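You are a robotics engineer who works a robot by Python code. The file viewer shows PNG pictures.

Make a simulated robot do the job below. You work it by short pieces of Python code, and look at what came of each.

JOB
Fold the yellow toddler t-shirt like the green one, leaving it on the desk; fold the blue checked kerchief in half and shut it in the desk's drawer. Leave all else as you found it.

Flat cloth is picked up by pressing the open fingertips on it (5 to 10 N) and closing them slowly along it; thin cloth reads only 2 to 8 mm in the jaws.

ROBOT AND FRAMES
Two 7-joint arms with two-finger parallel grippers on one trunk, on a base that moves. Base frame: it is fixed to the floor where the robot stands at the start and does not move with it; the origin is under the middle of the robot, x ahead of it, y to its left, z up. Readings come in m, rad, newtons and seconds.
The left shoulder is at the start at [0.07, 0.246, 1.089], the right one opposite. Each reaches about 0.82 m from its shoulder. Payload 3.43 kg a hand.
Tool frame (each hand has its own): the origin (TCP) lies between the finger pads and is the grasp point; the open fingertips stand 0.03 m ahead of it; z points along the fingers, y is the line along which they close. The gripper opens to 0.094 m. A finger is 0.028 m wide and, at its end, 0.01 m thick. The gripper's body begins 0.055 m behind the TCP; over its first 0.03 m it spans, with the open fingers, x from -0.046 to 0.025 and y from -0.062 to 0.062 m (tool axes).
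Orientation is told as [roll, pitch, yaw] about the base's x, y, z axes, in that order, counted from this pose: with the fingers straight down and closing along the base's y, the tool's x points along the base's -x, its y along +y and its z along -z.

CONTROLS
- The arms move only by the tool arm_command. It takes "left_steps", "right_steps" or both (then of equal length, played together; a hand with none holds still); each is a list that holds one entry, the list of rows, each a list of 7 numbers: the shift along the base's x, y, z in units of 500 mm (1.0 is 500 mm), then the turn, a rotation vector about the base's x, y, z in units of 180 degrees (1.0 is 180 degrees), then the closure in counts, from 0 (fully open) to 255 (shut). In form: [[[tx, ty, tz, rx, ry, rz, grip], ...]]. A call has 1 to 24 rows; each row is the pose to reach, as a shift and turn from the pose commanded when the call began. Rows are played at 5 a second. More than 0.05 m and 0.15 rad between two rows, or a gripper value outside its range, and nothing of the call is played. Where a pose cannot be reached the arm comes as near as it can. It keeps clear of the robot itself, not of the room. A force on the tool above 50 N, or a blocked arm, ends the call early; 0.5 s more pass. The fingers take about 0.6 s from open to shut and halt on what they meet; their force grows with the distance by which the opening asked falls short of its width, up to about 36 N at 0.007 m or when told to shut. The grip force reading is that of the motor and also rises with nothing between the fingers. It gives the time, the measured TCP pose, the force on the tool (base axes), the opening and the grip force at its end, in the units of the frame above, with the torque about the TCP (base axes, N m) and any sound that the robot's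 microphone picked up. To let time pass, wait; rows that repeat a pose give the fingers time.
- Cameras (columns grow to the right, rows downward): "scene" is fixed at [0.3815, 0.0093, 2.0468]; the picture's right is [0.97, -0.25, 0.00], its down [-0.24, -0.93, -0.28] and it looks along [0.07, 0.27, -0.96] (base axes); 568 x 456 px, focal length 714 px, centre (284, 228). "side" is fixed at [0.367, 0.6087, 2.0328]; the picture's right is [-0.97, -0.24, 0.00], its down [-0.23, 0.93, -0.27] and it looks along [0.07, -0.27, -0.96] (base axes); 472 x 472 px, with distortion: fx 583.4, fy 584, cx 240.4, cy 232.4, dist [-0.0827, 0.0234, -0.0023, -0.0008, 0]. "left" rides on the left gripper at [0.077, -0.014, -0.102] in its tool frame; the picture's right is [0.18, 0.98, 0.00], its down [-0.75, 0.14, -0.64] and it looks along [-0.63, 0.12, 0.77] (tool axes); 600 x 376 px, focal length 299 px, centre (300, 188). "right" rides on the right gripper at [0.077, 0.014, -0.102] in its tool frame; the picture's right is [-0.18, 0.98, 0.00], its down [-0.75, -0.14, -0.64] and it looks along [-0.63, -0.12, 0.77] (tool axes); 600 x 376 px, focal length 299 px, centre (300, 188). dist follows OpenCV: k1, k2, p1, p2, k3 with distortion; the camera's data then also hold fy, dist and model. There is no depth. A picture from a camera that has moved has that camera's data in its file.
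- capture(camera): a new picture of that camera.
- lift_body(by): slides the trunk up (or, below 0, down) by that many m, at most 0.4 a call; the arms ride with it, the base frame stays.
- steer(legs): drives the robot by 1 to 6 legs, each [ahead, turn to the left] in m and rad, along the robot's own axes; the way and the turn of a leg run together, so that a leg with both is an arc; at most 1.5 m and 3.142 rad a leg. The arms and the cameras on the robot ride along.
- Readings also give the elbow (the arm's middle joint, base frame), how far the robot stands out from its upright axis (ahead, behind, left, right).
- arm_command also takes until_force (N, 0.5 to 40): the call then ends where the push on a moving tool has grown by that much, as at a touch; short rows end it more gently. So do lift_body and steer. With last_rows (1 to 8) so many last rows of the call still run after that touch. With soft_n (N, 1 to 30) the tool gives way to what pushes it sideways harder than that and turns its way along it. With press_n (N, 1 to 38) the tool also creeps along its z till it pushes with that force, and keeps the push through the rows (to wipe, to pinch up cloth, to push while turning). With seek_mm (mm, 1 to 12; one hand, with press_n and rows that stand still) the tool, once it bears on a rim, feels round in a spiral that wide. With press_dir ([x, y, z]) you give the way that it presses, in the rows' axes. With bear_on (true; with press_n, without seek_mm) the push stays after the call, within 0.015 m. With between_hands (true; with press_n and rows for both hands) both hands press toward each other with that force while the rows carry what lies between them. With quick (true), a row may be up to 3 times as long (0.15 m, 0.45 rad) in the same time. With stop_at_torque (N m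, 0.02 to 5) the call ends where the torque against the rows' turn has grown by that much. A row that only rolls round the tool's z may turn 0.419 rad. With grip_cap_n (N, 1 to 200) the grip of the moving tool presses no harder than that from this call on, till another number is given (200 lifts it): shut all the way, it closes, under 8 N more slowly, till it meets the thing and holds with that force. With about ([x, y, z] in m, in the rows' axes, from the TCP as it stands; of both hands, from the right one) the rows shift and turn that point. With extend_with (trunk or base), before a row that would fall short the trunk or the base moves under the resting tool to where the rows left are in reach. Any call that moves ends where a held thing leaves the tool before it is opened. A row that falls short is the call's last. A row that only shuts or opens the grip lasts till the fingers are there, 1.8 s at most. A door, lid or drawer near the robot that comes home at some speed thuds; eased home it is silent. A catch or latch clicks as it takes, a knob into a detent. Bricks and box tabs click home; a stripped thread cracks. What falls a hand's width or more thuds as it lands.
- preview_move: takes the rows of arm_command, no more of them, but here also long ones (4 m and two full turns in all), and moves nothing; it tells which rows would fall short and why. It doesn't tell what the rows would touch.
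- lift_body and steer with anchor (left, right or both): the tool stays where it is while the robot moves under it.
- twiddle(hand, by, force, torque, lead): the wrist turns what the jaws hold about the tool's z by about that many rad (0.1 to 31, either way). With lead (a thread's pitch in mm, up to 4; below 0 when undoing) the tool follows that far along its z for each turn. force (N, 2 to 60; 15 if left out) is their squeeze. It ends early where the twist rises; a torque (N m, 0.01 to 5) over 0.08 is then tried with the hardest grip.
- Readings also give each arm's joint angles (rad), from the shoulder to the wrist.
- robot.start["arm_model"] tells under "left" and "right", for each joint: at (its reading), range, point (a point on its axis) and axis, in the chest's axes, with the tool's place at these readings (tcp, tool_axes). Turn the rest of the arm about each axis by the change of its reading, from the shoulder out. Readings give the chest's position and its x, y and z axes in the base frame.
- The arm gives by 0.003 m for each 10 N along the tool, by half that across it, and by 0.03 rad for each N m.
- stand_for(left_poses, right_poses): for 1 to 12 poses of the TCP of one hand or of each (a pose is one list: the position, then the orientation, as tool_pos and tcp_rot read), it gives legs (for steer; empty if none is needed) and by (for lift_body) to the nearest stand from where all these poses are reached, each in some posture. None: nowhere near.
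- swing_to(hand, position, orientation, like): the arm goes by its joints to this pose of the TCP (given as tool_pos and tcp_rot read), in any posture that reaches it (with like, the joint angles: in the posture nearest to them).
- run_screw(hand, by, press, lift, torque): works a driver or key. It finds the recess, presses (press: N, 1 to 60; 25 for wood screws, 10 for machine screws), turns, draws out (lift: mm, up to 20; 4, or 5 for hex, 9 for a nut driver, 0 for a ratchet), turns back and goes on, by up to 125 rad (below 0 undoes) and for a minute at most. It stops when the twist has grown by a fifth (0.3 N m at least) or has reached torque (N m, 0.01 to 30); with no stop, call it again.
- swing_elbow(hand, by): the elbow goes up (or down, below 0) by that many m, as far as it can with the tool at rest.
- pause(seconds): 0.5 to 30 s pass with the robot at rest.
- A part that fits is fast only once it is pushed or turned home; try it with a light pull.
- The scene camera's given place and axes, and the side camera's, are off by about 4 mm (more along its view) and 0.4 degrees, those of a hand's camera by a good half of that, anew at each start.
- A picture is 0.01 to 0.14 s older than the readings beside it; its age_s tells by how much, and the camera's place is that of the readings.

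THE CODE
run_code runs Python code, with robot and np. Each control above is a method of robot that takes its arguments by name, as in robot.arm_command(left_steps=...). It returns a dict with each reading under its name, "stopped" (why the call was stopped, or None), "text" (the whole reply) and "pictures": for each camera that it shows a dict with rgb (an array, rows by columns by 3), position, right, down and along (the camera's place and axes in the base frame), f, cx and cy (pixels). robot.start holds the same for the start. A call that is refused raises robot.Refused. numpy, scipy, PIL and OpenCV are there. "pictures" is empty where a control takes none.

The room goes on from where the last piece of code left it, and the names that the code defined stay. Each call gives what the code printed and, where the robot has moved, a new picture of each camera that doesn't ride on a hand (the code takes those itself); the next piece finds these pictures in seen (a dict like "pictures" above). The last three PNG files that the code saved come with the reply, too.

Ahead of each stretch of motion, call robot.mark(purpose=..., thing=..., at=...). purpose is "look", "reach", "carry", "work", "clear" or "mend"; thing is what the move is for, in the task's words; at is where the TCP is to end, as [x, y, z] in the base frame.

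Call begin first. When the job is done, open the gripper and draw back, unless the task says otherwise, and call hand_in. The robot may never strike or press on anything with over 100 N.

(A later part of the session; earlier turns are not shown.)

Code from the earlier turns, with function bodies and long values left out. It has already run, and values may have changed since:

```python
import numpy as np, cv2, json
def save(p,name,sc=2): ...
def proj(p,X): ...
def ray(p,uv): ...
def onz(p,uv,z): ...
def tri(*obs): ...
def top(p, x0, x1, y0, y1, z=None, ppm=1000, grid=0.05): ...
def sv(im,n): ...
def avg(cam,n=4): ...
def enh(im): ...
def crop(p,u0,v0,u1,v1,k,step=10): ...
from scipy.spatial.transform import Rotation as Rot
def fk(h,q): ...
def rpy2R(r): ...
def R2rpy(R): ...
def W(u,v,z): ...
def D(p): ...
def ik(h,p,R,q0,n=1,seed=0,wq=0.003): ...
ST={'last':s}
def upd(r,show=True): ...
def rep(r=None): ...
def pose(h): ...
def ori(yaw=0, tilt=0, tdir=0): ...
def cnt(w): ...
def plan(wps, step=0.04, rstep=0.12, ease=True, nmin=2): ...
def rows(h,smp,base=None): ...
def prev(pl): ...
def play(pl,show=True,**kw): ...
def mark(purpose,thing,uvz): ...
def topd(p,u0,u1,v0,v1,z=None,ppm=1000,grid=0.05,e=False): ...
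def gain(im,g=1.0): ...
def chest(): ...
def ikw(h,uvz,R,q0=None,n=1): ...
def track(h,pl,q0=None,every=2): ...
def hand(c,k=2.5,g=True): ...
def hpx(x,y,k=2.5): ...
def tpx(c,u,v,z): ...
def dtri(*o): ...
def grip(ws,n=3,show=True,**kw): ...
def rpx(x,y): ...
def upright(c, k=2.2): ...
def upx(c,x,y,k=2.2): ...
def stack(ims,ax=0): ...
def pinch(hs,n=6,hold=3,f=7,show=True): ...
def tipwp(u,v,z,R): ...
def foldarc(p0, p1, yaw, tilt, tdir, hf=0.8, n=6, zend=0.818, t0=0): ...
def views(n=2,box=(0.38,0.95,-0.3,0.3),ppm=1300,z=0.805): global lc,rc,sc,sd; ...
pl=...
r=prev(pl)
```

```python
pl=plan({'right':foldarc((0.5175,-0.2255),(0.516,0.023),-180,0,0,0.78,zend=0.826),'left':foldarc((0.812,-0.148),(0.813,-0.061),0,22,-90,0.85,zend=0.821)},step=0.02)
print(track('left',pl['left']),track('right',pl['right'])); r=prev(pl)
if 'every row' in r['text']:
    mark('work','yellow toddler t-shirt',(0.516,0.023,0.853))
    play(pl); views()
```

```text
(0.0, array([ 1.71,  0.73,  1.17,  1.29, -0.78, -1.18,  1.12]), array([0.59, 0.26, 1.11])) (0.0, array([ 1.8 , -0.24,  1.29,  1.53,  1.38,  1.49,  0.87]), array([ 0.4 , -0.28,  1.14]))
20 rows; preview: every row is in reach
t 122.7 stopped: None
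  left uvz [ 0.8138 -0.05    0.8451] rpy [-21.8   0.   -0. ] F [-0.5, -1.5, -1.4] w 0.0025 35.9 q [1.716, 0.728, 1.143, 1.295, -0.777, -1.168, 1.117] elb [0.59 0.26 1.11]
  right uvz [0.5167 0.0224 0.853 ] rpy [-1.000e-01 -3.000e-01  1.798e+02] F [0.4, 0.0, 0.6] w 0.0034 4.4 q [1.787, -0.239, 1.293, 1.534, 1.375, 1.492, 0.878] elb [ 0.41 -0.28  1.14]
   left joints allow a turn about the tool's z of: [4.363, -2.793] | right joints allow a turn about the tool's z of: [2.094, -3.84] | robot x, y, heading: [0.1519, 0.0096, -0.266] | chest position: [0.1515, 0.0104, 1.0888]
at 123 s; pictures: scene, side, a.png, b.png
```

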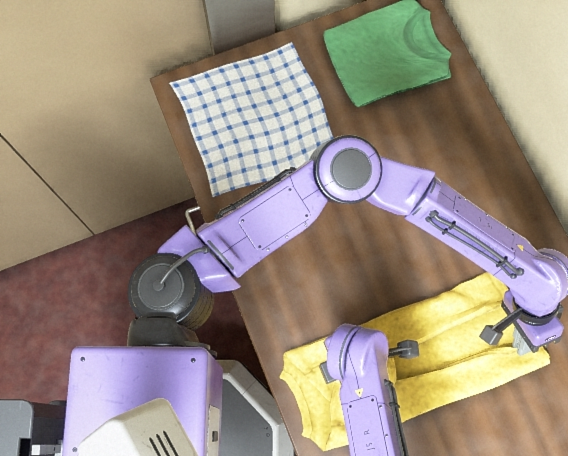

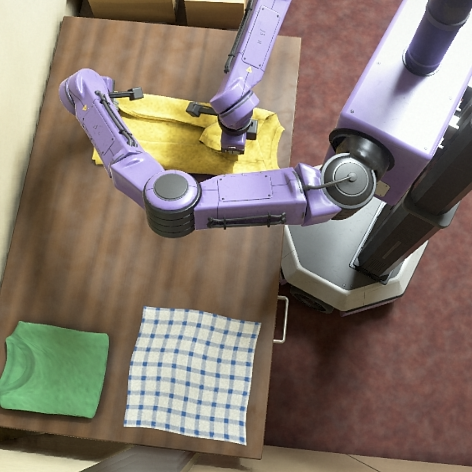

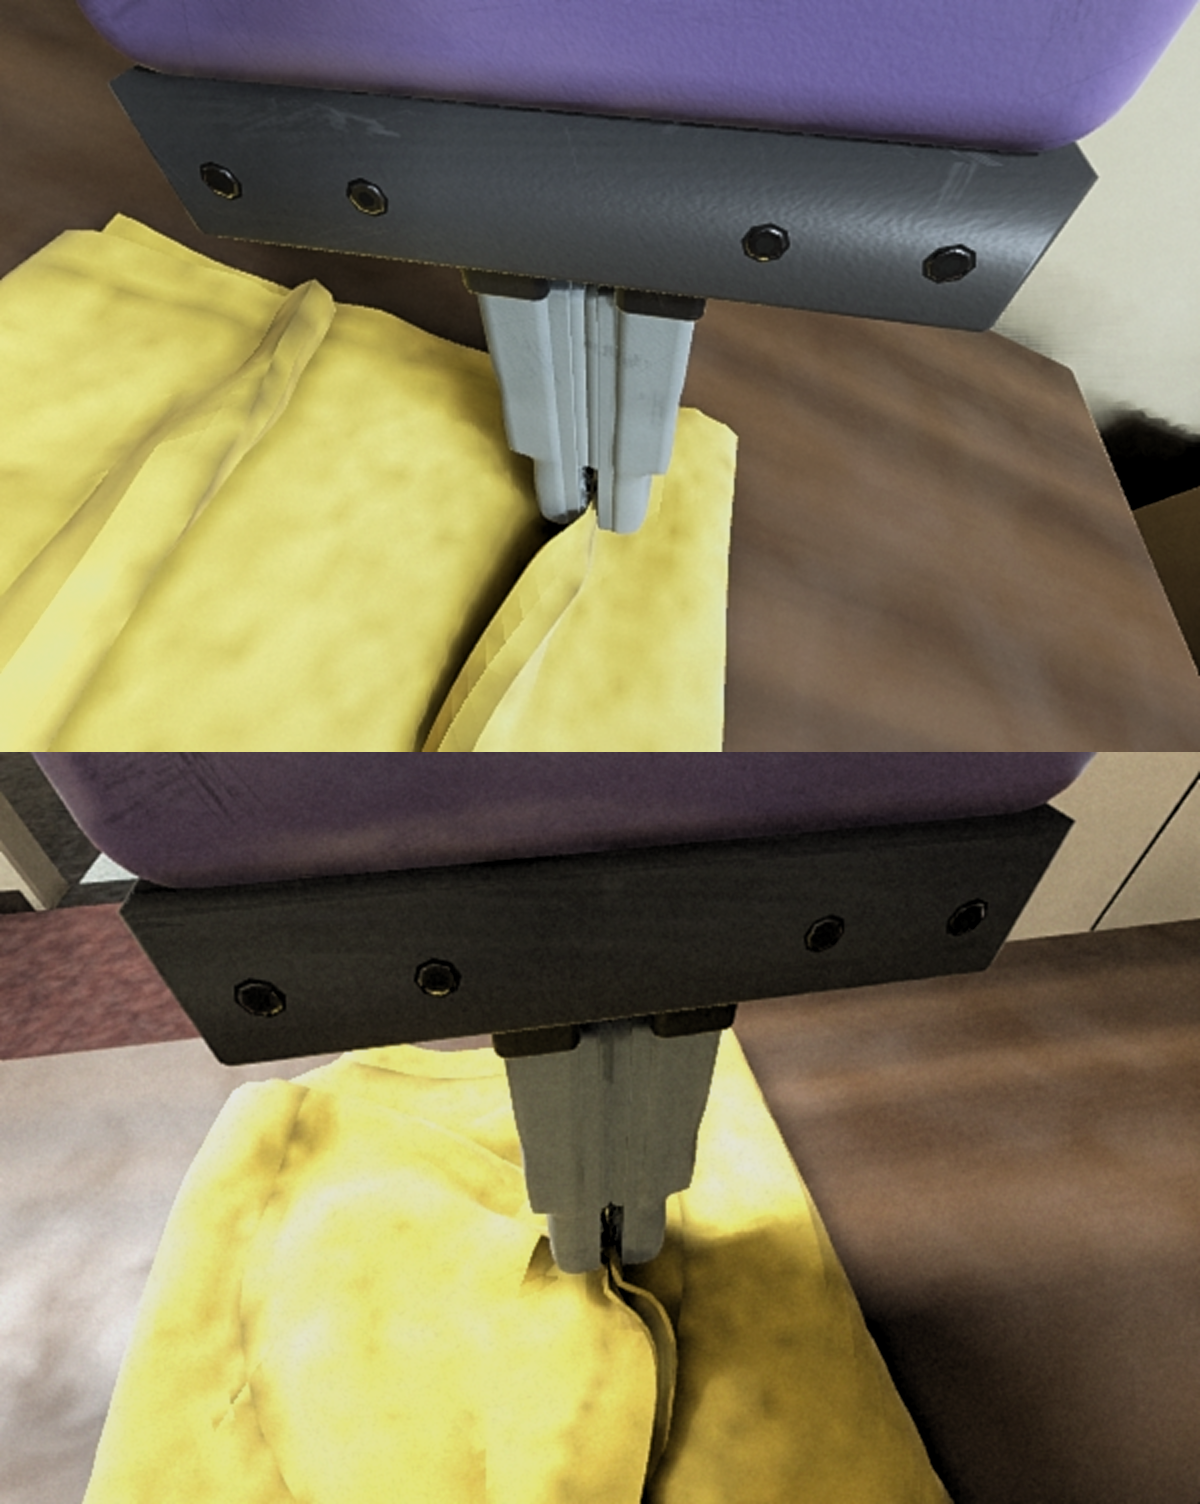

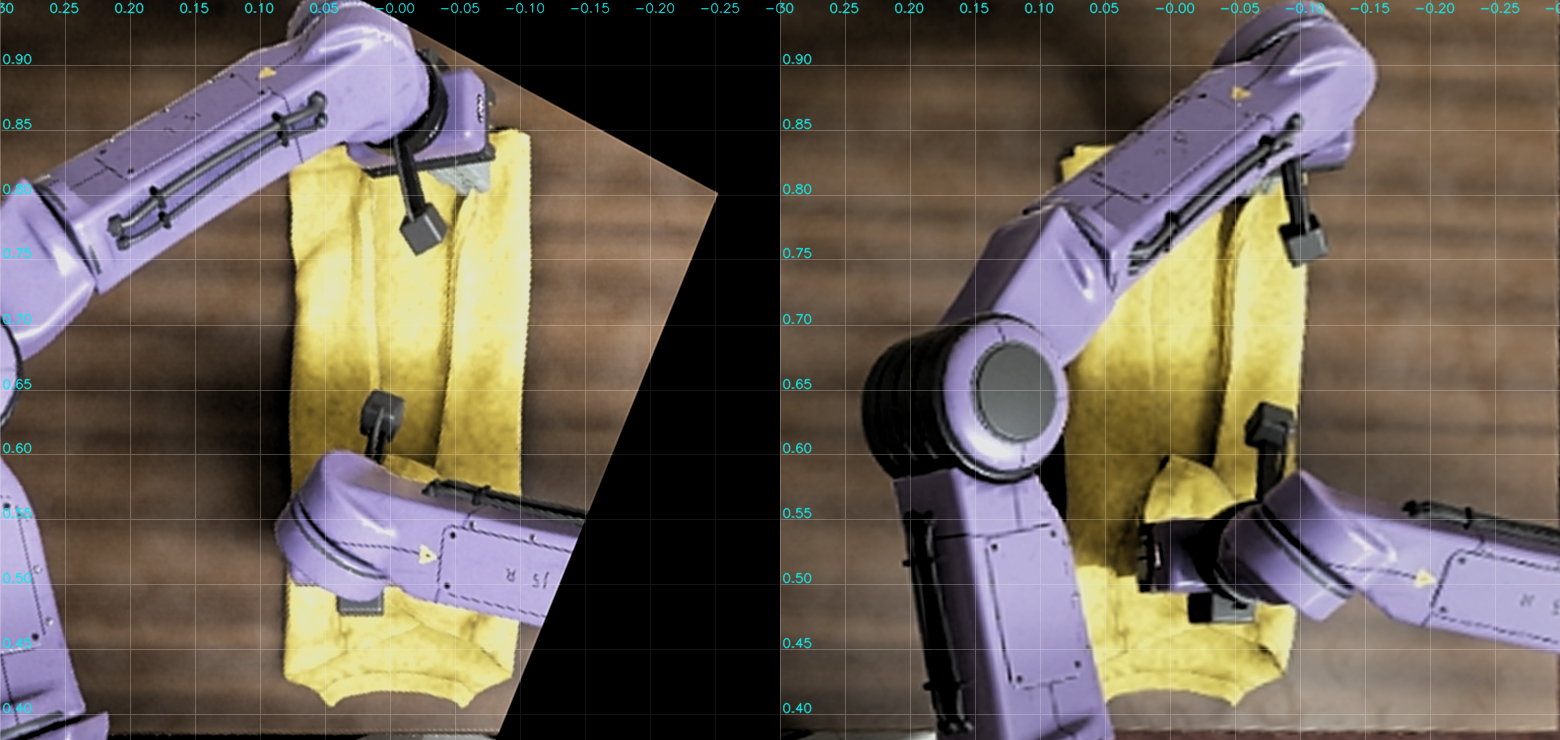

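```python
mark('clear','yellow toddler t-shirt',(0.60,0.02,0.94))
grip({'left':0.016,'right':0.018},2,show=False)
pl=plan({'right':[((0.5167,0.03,0.88),ori(-180),0.028),((0.51,0.0,0.925),ori(-190),0.04),((0.455,-0.21,0.94),ori(-262),0.04)],
 'left':[((0.8138,-0.032,0.872),ori(0,20,-90),0.026),((0.78,-0.015,0.925),ori(-12,10,-90),0.04),((0.61,0.0,0.94),ori(-85),0.04)]},step=0.04)
print(track('left',pl['left']),track('right',pl['right'])); r=prev(pl)
if 'every row' in r['text']:
    play(pl,show=False)
    mark('reach','yellow toddler t-shirt',(0.57,0.18,0.94))
    upd(robot.steer(legs=[[0,0.40]])); views(3)
```

```text
(0.0, array([ 2.03,  0.97,  1.2 ,  2.13, -0.8 , -1.75,  0.55]), array([0.56, 0.33, 1.16])) (0.0, array([1.97, 0.63, 1.34, 2.19, 1.34, 1.67, 2.02]), array([ 0.28, -0.49,  1.18]))
16 rows; preview: every row is in reach
t 129.5 stopped: None
  left uvz [0.5676 0.1829 0.9408] rpy [  0.2   0.  -61.2] F [-0.4, -0.4, 0.1] w 0.0411 0.1 q [2.012, 0.979, 1.225, 2.133, -0.806, -1.77, 0.569] elb [0.39 0.46 1.16]
  right uvz [ 0.5098 -0.0722  0.9406] rpy [  0.    0.  121.5] F [-0.2, 0.1, -0.4] w 0.0408 0.1 q [1.967, 0.635, 1.34, 2.189, 1.33, 1.676, 2.018] elb [ 0.46 -0.4   1.18]
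   robot x, y, heading: [0.1485, 0.0097, 0.138] | chest position: [0.1512, 0.0106, 1.0894]
at 130 s; pictures: scene, side, a.png, b.png
```

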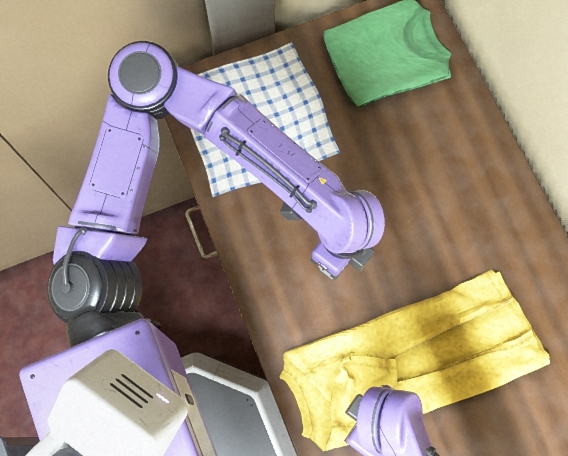

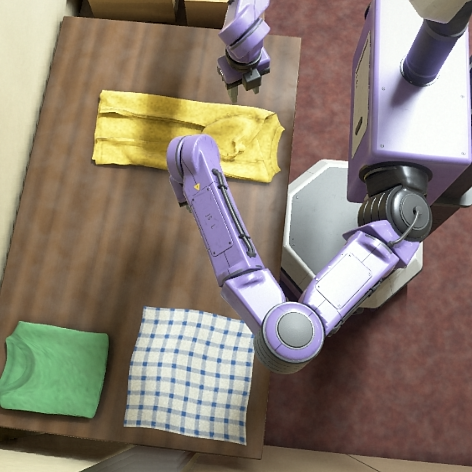

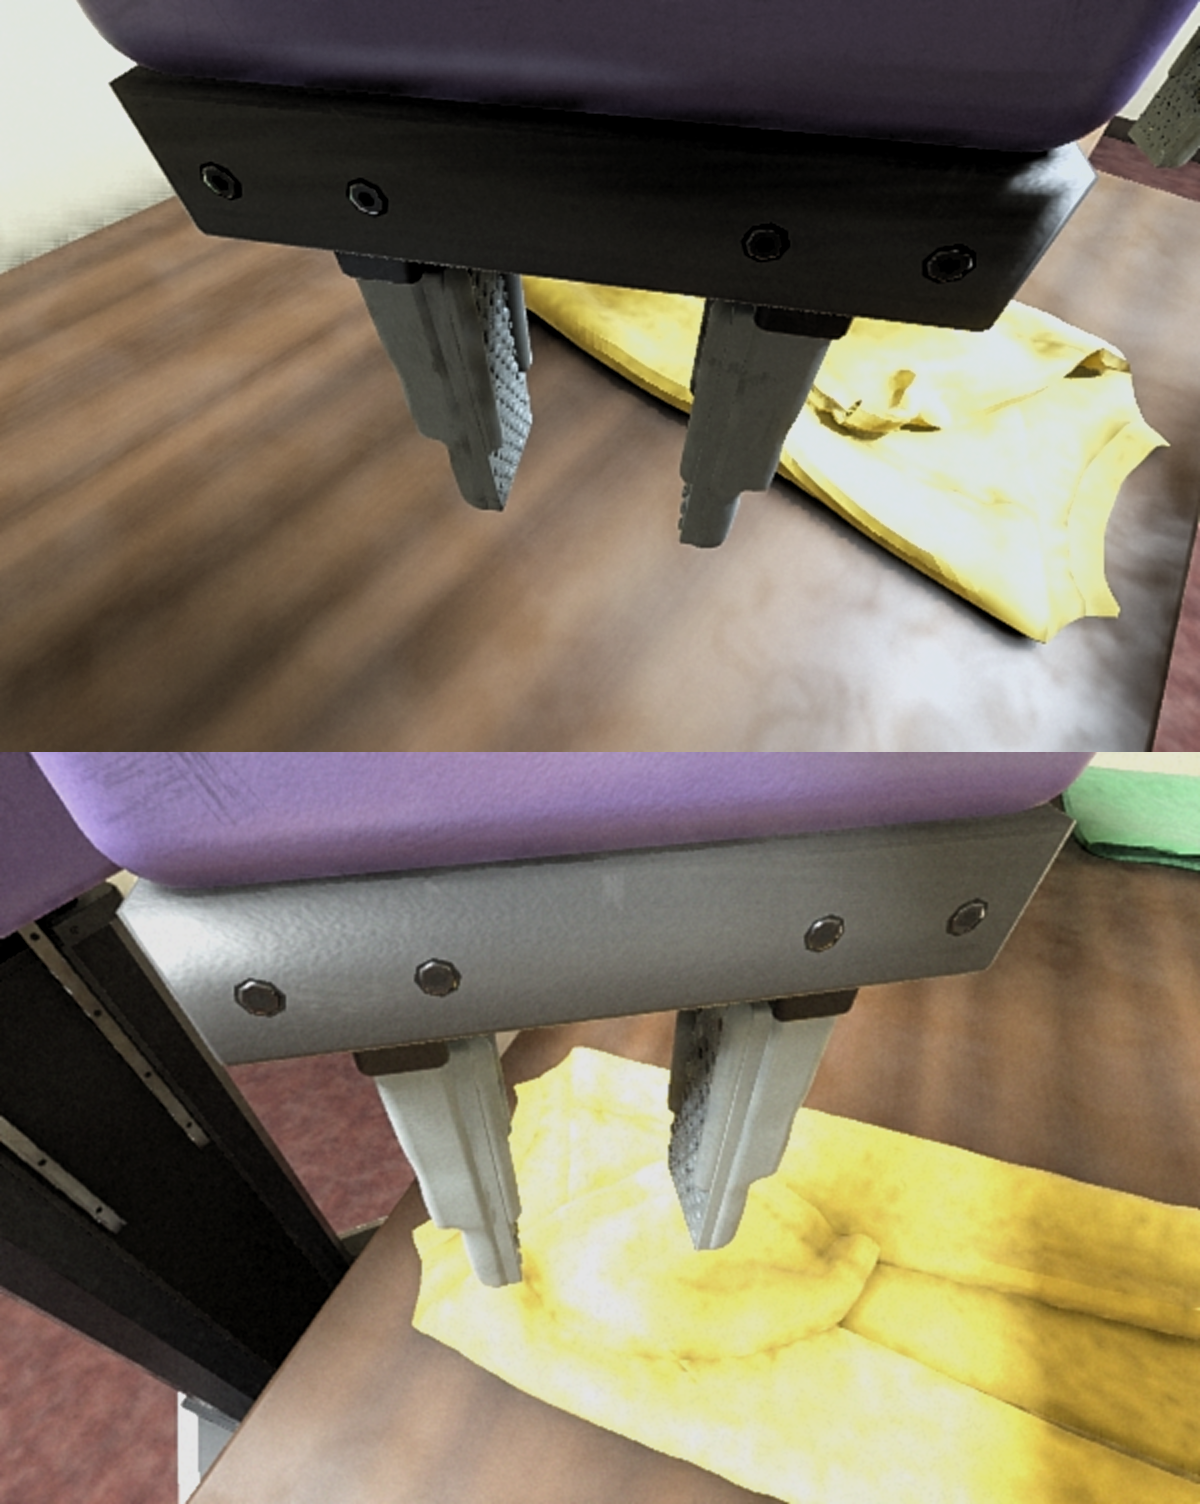

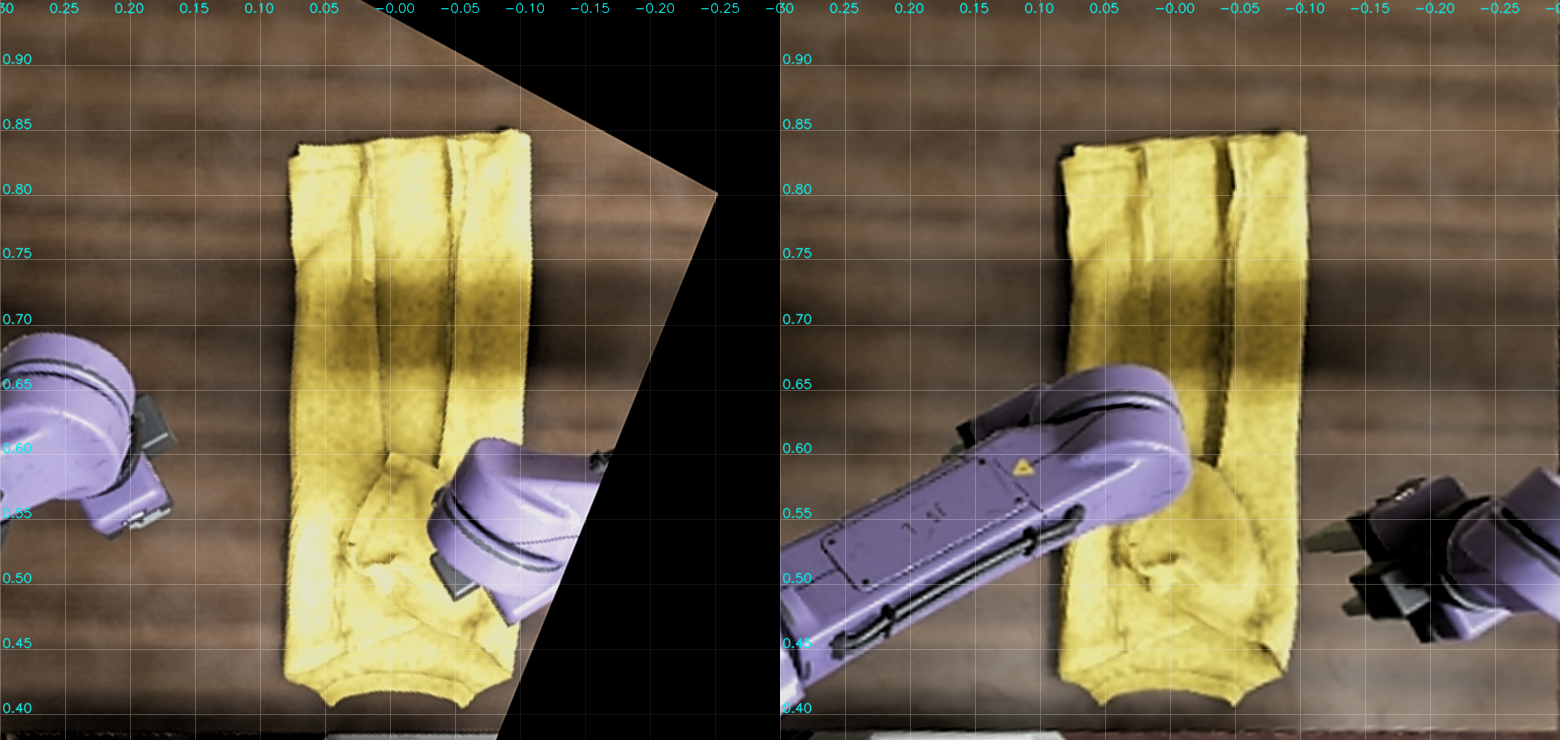

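```python
pl=plan({'left':[((0.46,0.085,0.895),ori(-86,2,0)),((0.44,0.066,0.865),ori(-90,3,0))],'right':[((0.45,-0.076,0.895),ori(93,2,0)),((0.441,-0.076,0.865),ori(90,3,0))]},step=0.03)
print(track('left',pl['left']),track('right',pl['right'])); r=prev(pl)
if 'every row' in r['text']:
    mark('reach','yellow toddler t-shirt',(0.44,0.066,0.865))
    play(pl)
    lc=avg('left',2);rc=avg('right',2)
    sv(stack([gain(topd(lc,0.37,0.55,-0.03,0.15,z=0.808,ppm=3800,grid=0.02)),gain(topd(rc,0.37,0.55,-0.16,0.02,z=0.808,ppm=3800,grid=0.02))],1),'a.png')
    sv(stack([hand(lc,2),hand(rc,2)]),'b.png')
```

```text
(0.0, array([ 1.83,  0.63,  1.24,  2.44, -1.16, -1.56,  0.66]), array([0.46, 0.39, 1.14])) (0.0, array([1.8 , 0.63, 1.27, 2.43, 1.04, 1.59, 2.9 ]), array([ 0.47, -0.4 ,  1.14]))
8 rows; preview: every row is in reach
t 131.7 stopped: None
  left uvz [0.4397 0.0656 0.8651] rpy [  2.8   0.  -90.2] F [0.5, -0.1, 0.5] w 0.0411 0.0 q [1.834, 0.625, 1.234, 2.433, -1.161, -1.552, 0.656] elb [0.46 0.39 1.15]
  right uvz [ 0.4409 -0.0765  0.8649] rpy [-3.  -0.1 90. ] F [0.7, 0.0, 0.6] w 0.0408 0.1 q [1.81, 0.625, 1.253, 2.433, 1.047, 1.574, 2.908] elb [ 0.47 -0.4   1.14]
   left joints allow a turn about the tool's z of: [3.84, -4.014] | right joints allow a turn about the tool's z of: [1.047, -5.934] | robot x, y, heading: [0.1485, 0.0097, 0.138] | chest position: [0.1511, 0.0103, 1.0904]
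at 132 s; pictures: scene, side, a.png, b.png
```

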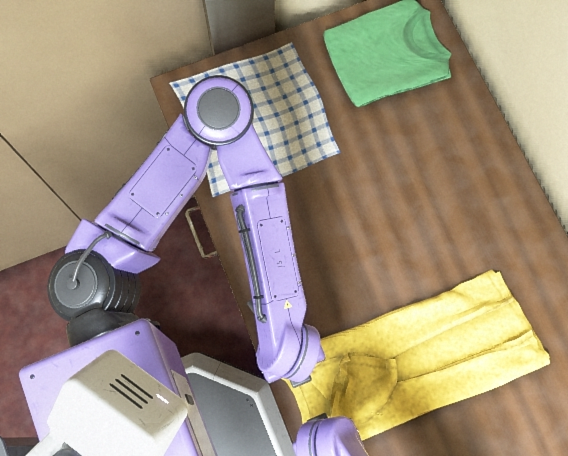

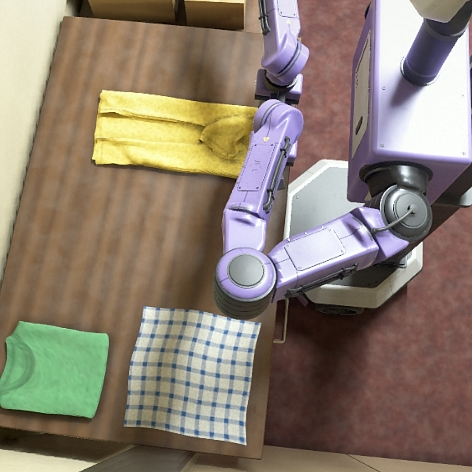

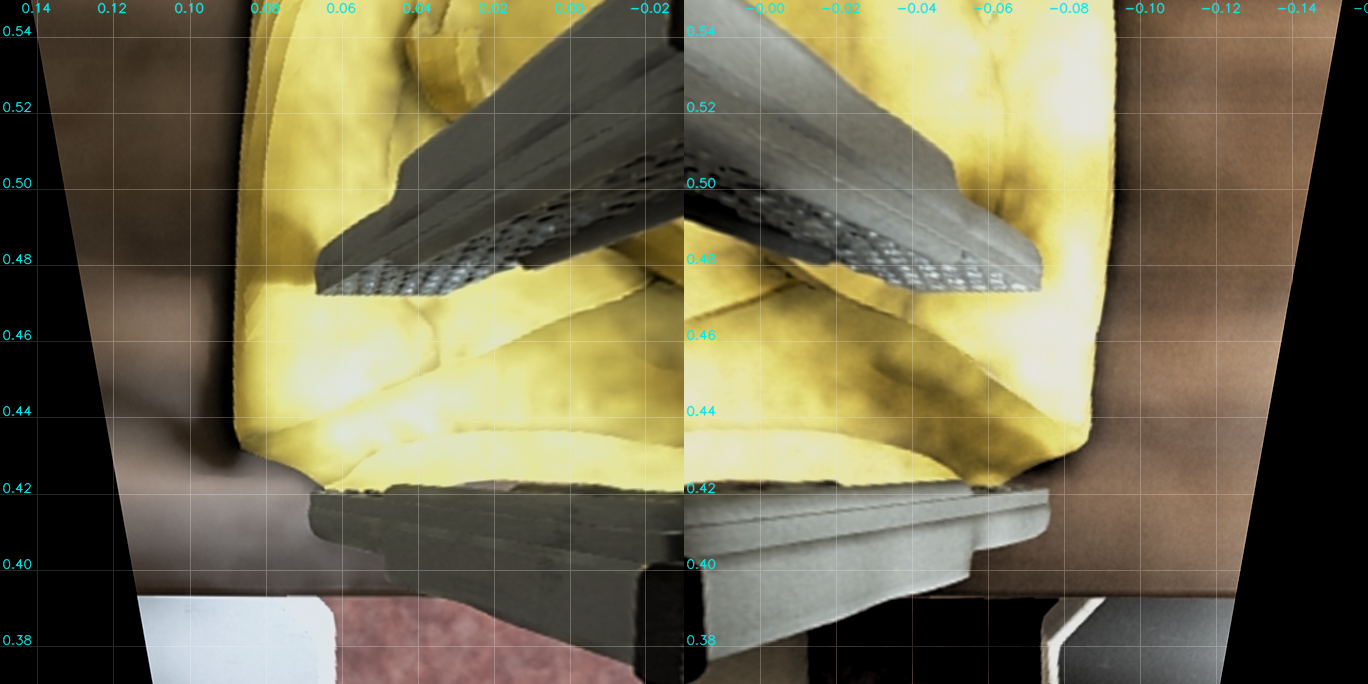

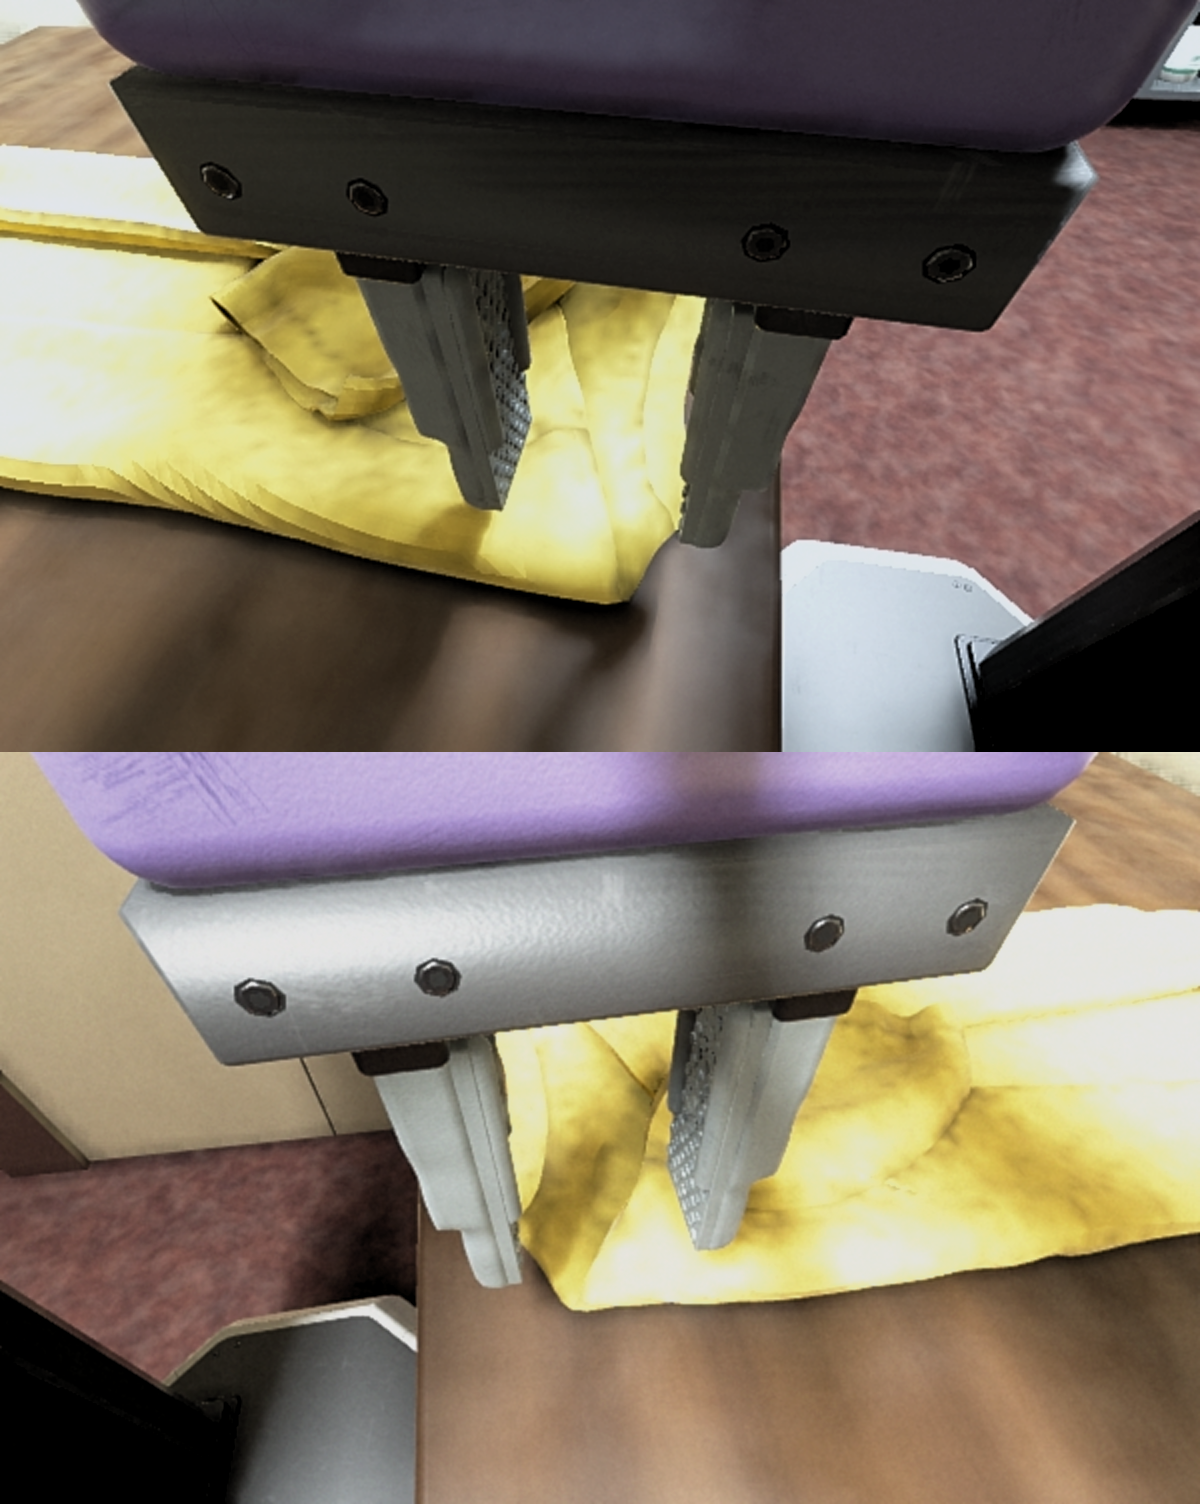

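```python
play(plan({'left':[((0.4415,0.067,0.839),None)],'right':[((0.443,-0.073,0.839),None)]},step=0.012),show=False)
mark('work','yellow toddler t-shirt',(0.4415,0.067,0.834))
pinch(['left','right'],hold=5,n=6,f=8)
views()
```

```text
t 140.8 stopped: None
  left uvz [0.4425 0.0671 0.8342] rpy [  3.4  -0.1 -90.2] F [1.9, -1.1, 8.3] w 0.0069 9.5 q [1.773, 0.613, 1.173, 2.416, -1.292, -1.511, 0.658] elb [0.47 0.38 1.13]
  right uvz [ 0.4431 -0.0726  0.8341] rpy [-3.6 -0.3 89.9] F [1.0, 1.3, 8.2] w 0.0076 9.4 q [1.751, 0.59, 1.194, 2.403, 0.956, 1.529, 2.957] elb [ 0.48 -0.39  1.12]
   left joints allow a turn about the tool's z of: [3.84, -2.443] | right joints allow a turn about the tool's z of: [1.222, -6.109] | robot x, y, heading: [0.1485, 0.0097, 0.138] | chest position: [0.1507, 0.0102, 1.0889]
at 141 s; pictures: scene, side, a.png, b.png
```

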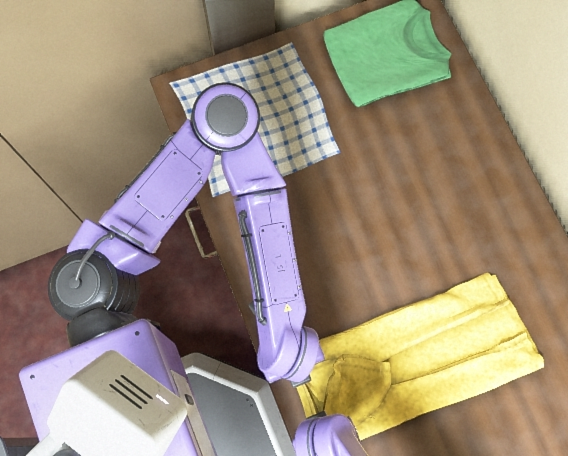

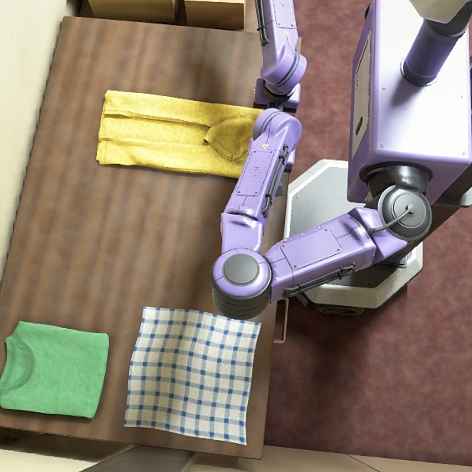

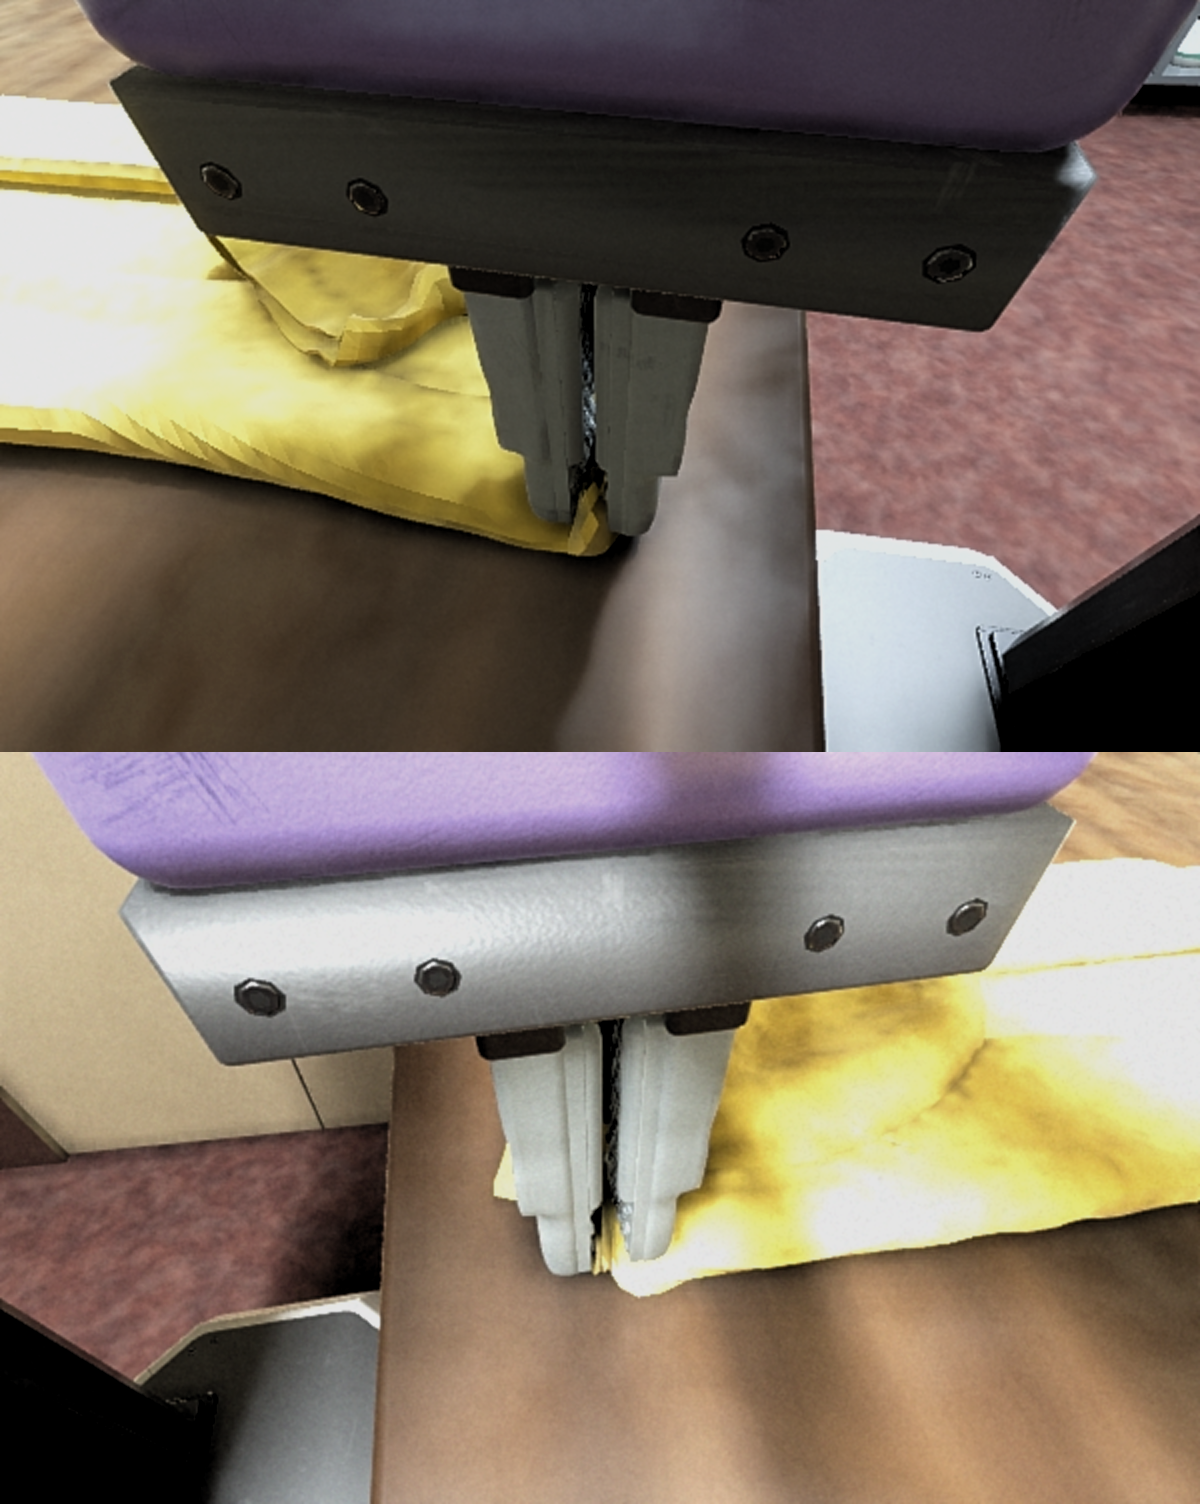

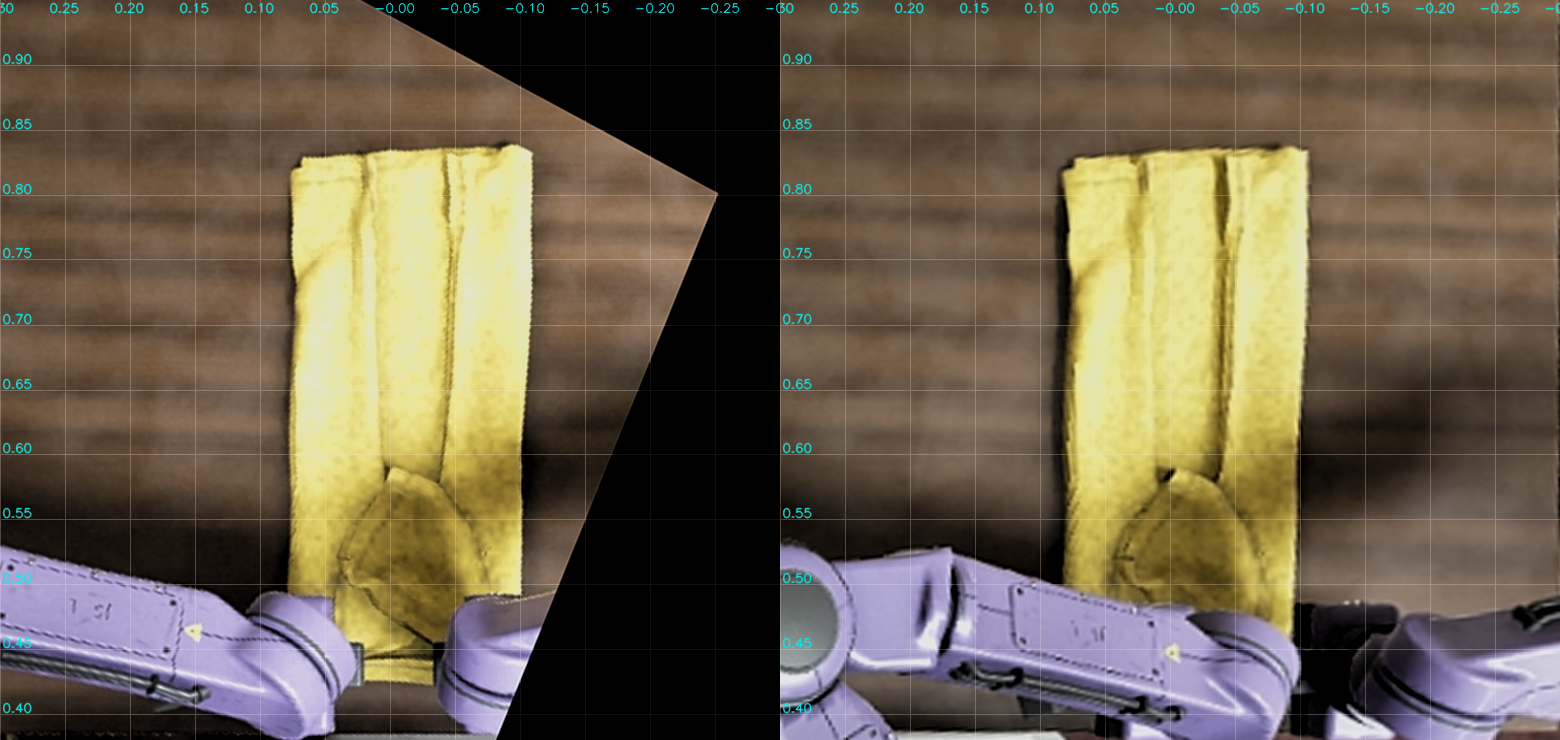

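```python
pl=plan({'left':foldarc((0.444,0.067),(0.807,0.059),-90,0,0,0.68,n=8,zend=0.826,t0=3),'right':foldarc((0.445,-0.073),(0.814,-0.081),90,0,0,0.68,n=8,zend=0.826,t0=3)},step=0.024)
print(track('left',pl['left']),track('right',pl['right'])); r=prev(pl)
if 'every row' in r['text']:
    mark('work','yellow toddler t-shirt',(0.807,0.059,0.853))
    play(pl); views()
```

```text
(0.0, array([ 1.55, -0.02,  1.39,  0.54, -0.89, -1.76, -0.48]), array([0.51, 0.21, 1.08])) (0.0, array([1.6 , 0.  , 1.23, 0.55, 1.36, 1.71, 1.58]), array([ 0.51, -0.22,  1.09]))
24 rows; preview: every row is in reach
t 146.1 stopped: None
  left uvz [0.8065 0.0591 0.8535] rpy [ -0.3   0.2 -89.8] F [0.2, -0.9, 2.4] w 0.0037 36.1 q [1.56, -0.026, 1.339, 0.536, -0.838, -1.745, -0.49] elb [0.51 0.2  1.08]
  right uvz [ 0.814  -0.0809  0.854 ] rpy [ 0.3  0.2 90.3] F [-0.2, 0.6, 3.3] w 0.0037 36.0 q [1.595, -0.012, 1.213, 0.524, 1.375, 1.707, 1.566] elb [ 0.51 -0.22  1.09]
   left joints allow a turn about the tool's z of: [2.443, -3.665] | right joints allow a turn about the tool's z of: [1.396, -4.538] | robot x, y, heading: [0.1485, 0.0097, 0.138] | chest position: [0.151, 0.0101, 1.0895]
at 147 s; pictures: scene, side, a.png, b.png
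```

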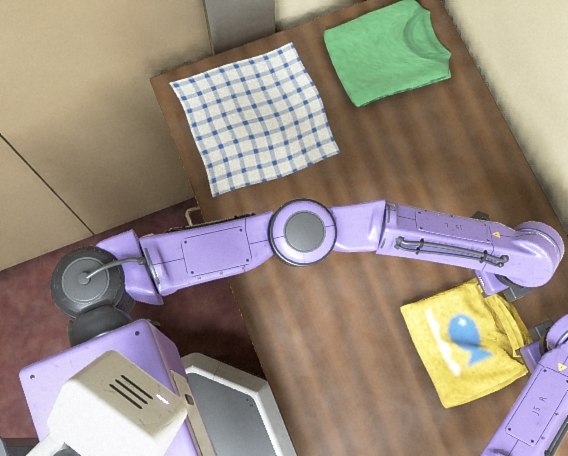

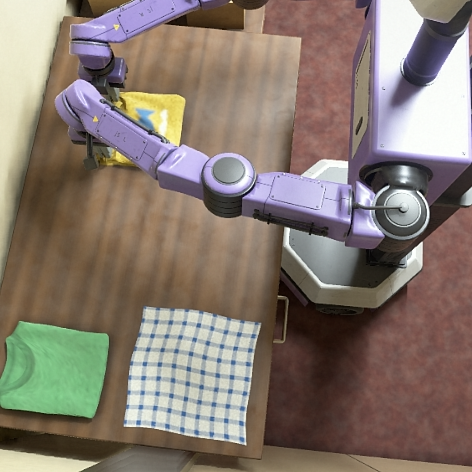

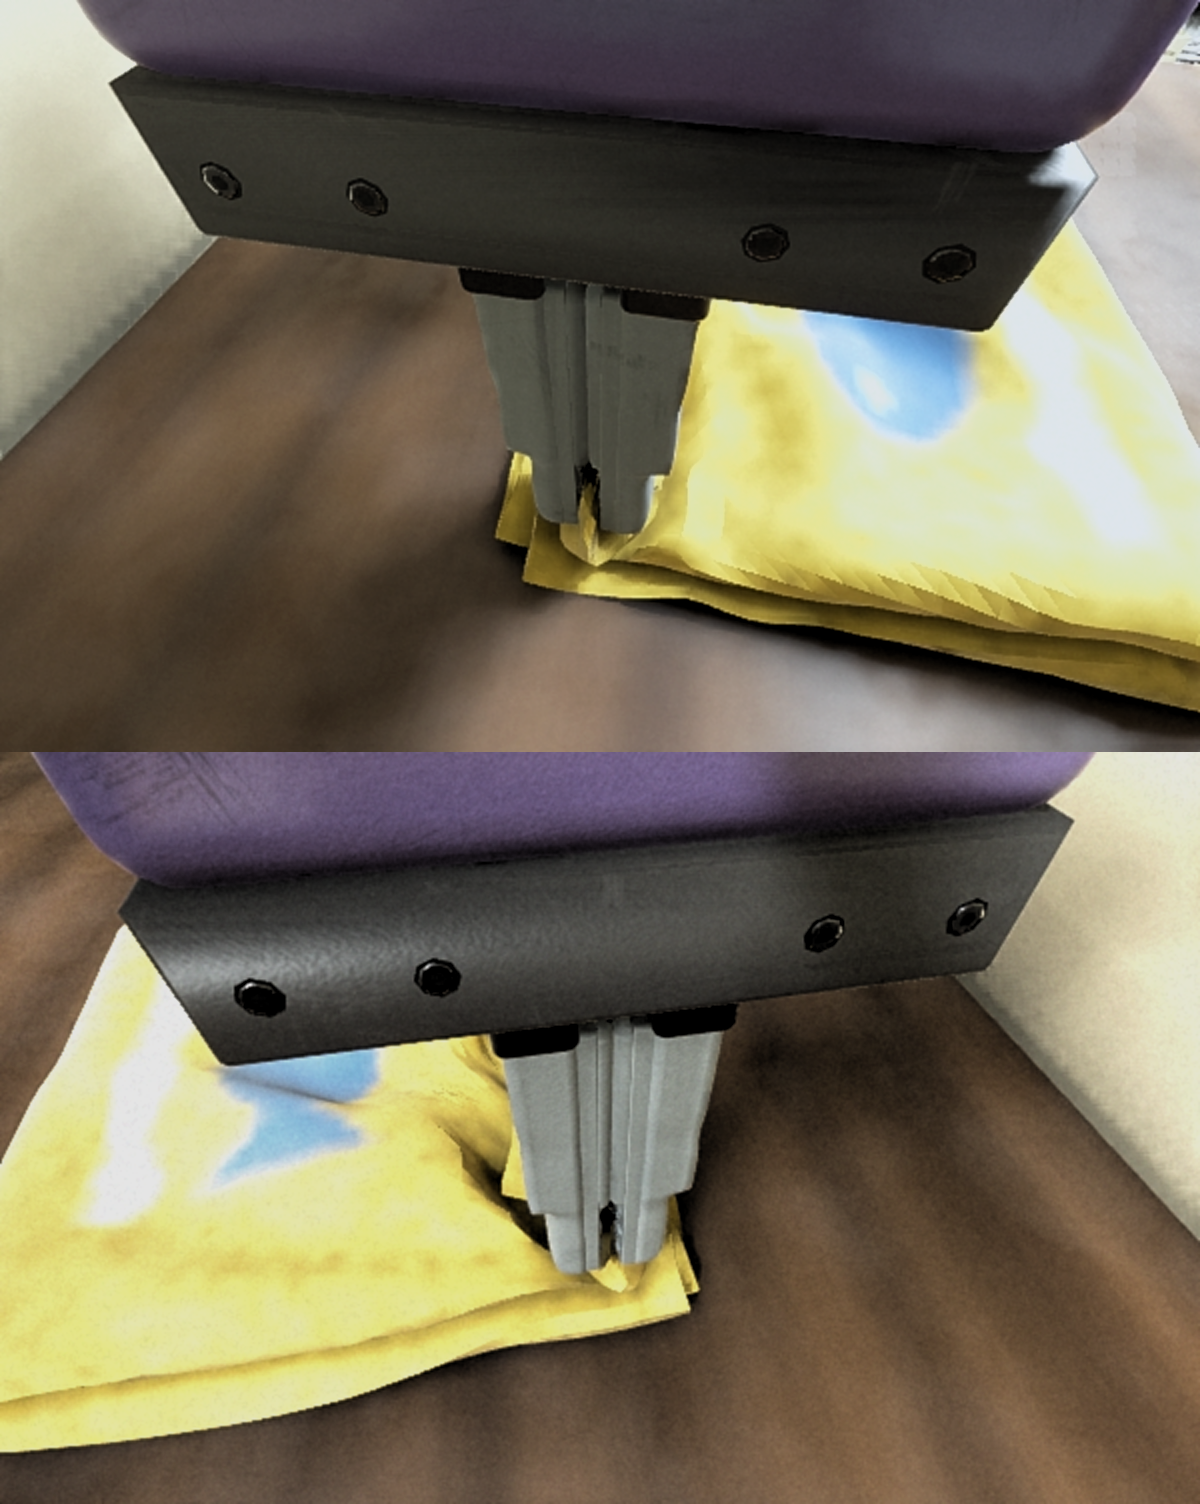

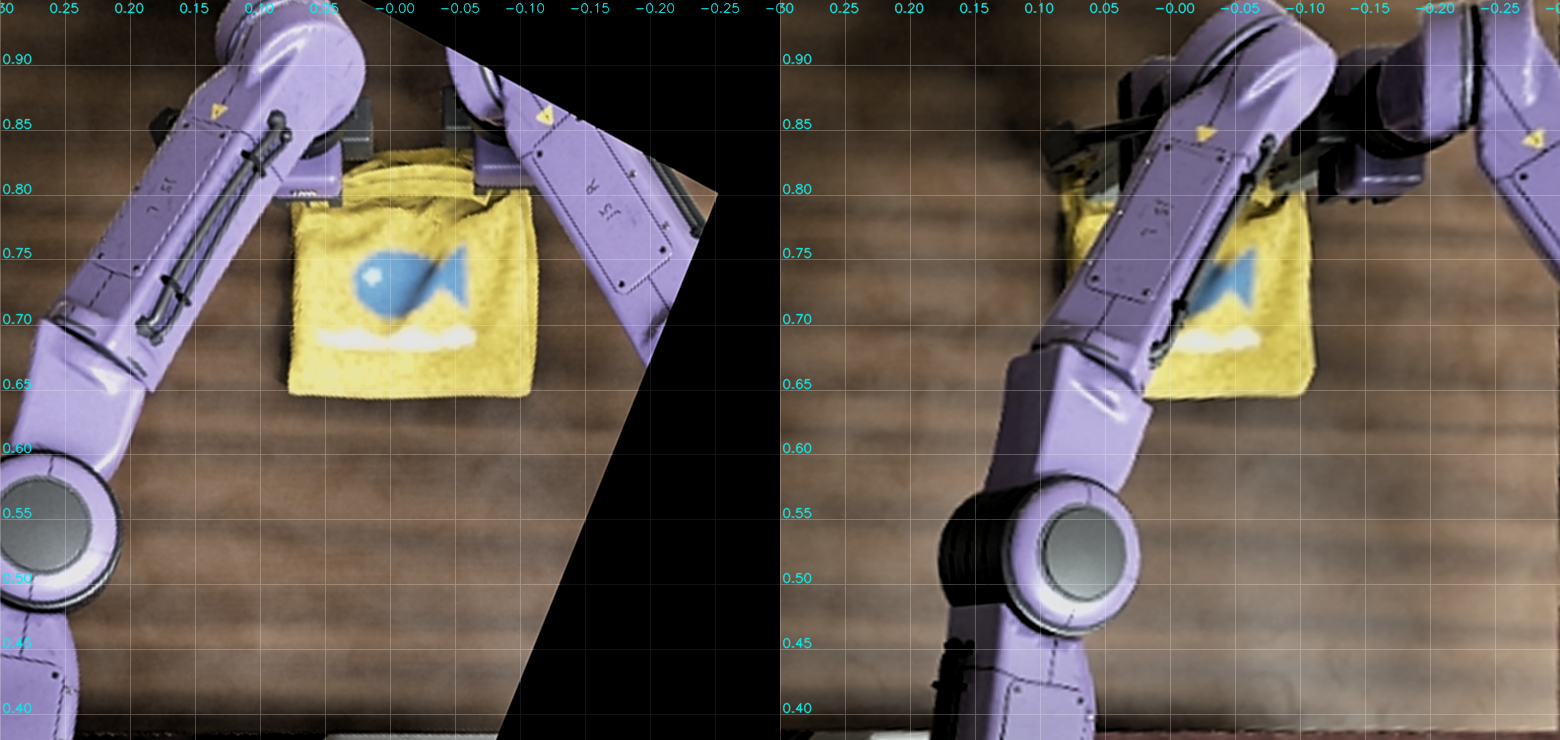

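```python
pl=plan({'left':[tipwp(0.818,0.060,0.826,ori(-90,4,0))+(0,),tipwp(0.821,0.060,0.827,ori(-90,5,0))+(0.004,)],'right':[tipwp(0.824,-0.083,0.826,ori(90,4,0))+(0,),tipwp(0.827,-0.083,0.827,ori(90,5,0))+(0.004,)]},step=0.006)
for h in pl: pl[h]=[(p,R,255.) for p,R,g in pl[h]]
r=prev(pl)
if 'every row' in r['text']:
    play(pl,show=False)
    mark('clear','yellow toddler t-shirt',(0.74,0.22,0.94))
    grip({'left':0.024,'right':0.024},2,show=False)
    pl=plan({'left':[tipwp(0.835,0.062,0.84,ori(-90,11,0)),tipwp(0.84,0.075,0.875,ori(-90,14,0)),((0.76,0.22,0.95),ori(-80,5,0),0.03)],
      'right':[tipwp(0.841,-0.085,0.84,ori(90,11,0)),tipwp(0.845,-0.095,0.875,ori(90,14,0)),((0.74,-0.2,0.95),ori(110,5,0),0.03)]},step=0.03)
    r=prev(pl)
    if 'every row' in r['text']:
        play(pl); views(3,box=(0.6,0.92,-0.16,0.14),ppm=2500,z=0.815)
```

```text
3 rows; preview: every row is in reach
9 rows; preview: every row is in reach
t 151.3 stopped: None
  left uvz [0.76   0.2198 0.9504] rpy [  5.2  -1.  -80.4] F [-0.3, -0.1, -0.1] w 0.0298 0.1 q [1.857, 0.658, 1.283, 1.342, -0.848, -1.733, -0.232] elb [0.45 0.39 1.15]
  right uvz [ 0.7398 -0.2003  0.9498] rpy [ -4.5   1.3 110.1] F [0.1, 0.3, -0.1] w 0.0298 0.1 q [1.946, 0.651, 1.18, 1.463, 1.33, 1.665, 1.47] elb [ 0.46 -0.41  1.17]
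   left joints allow a turn about the tool's z of: [2.967, -4.189] | right joints allow a turn about the tool's z of: [1.571, -4.363] | robot x, y, heading: [0.1485, 0.0097, 0.138] | chest position: [0.1517, 0.01, 1.0892]
at 151 s; pictures: scene, side, a.png, b.png
```

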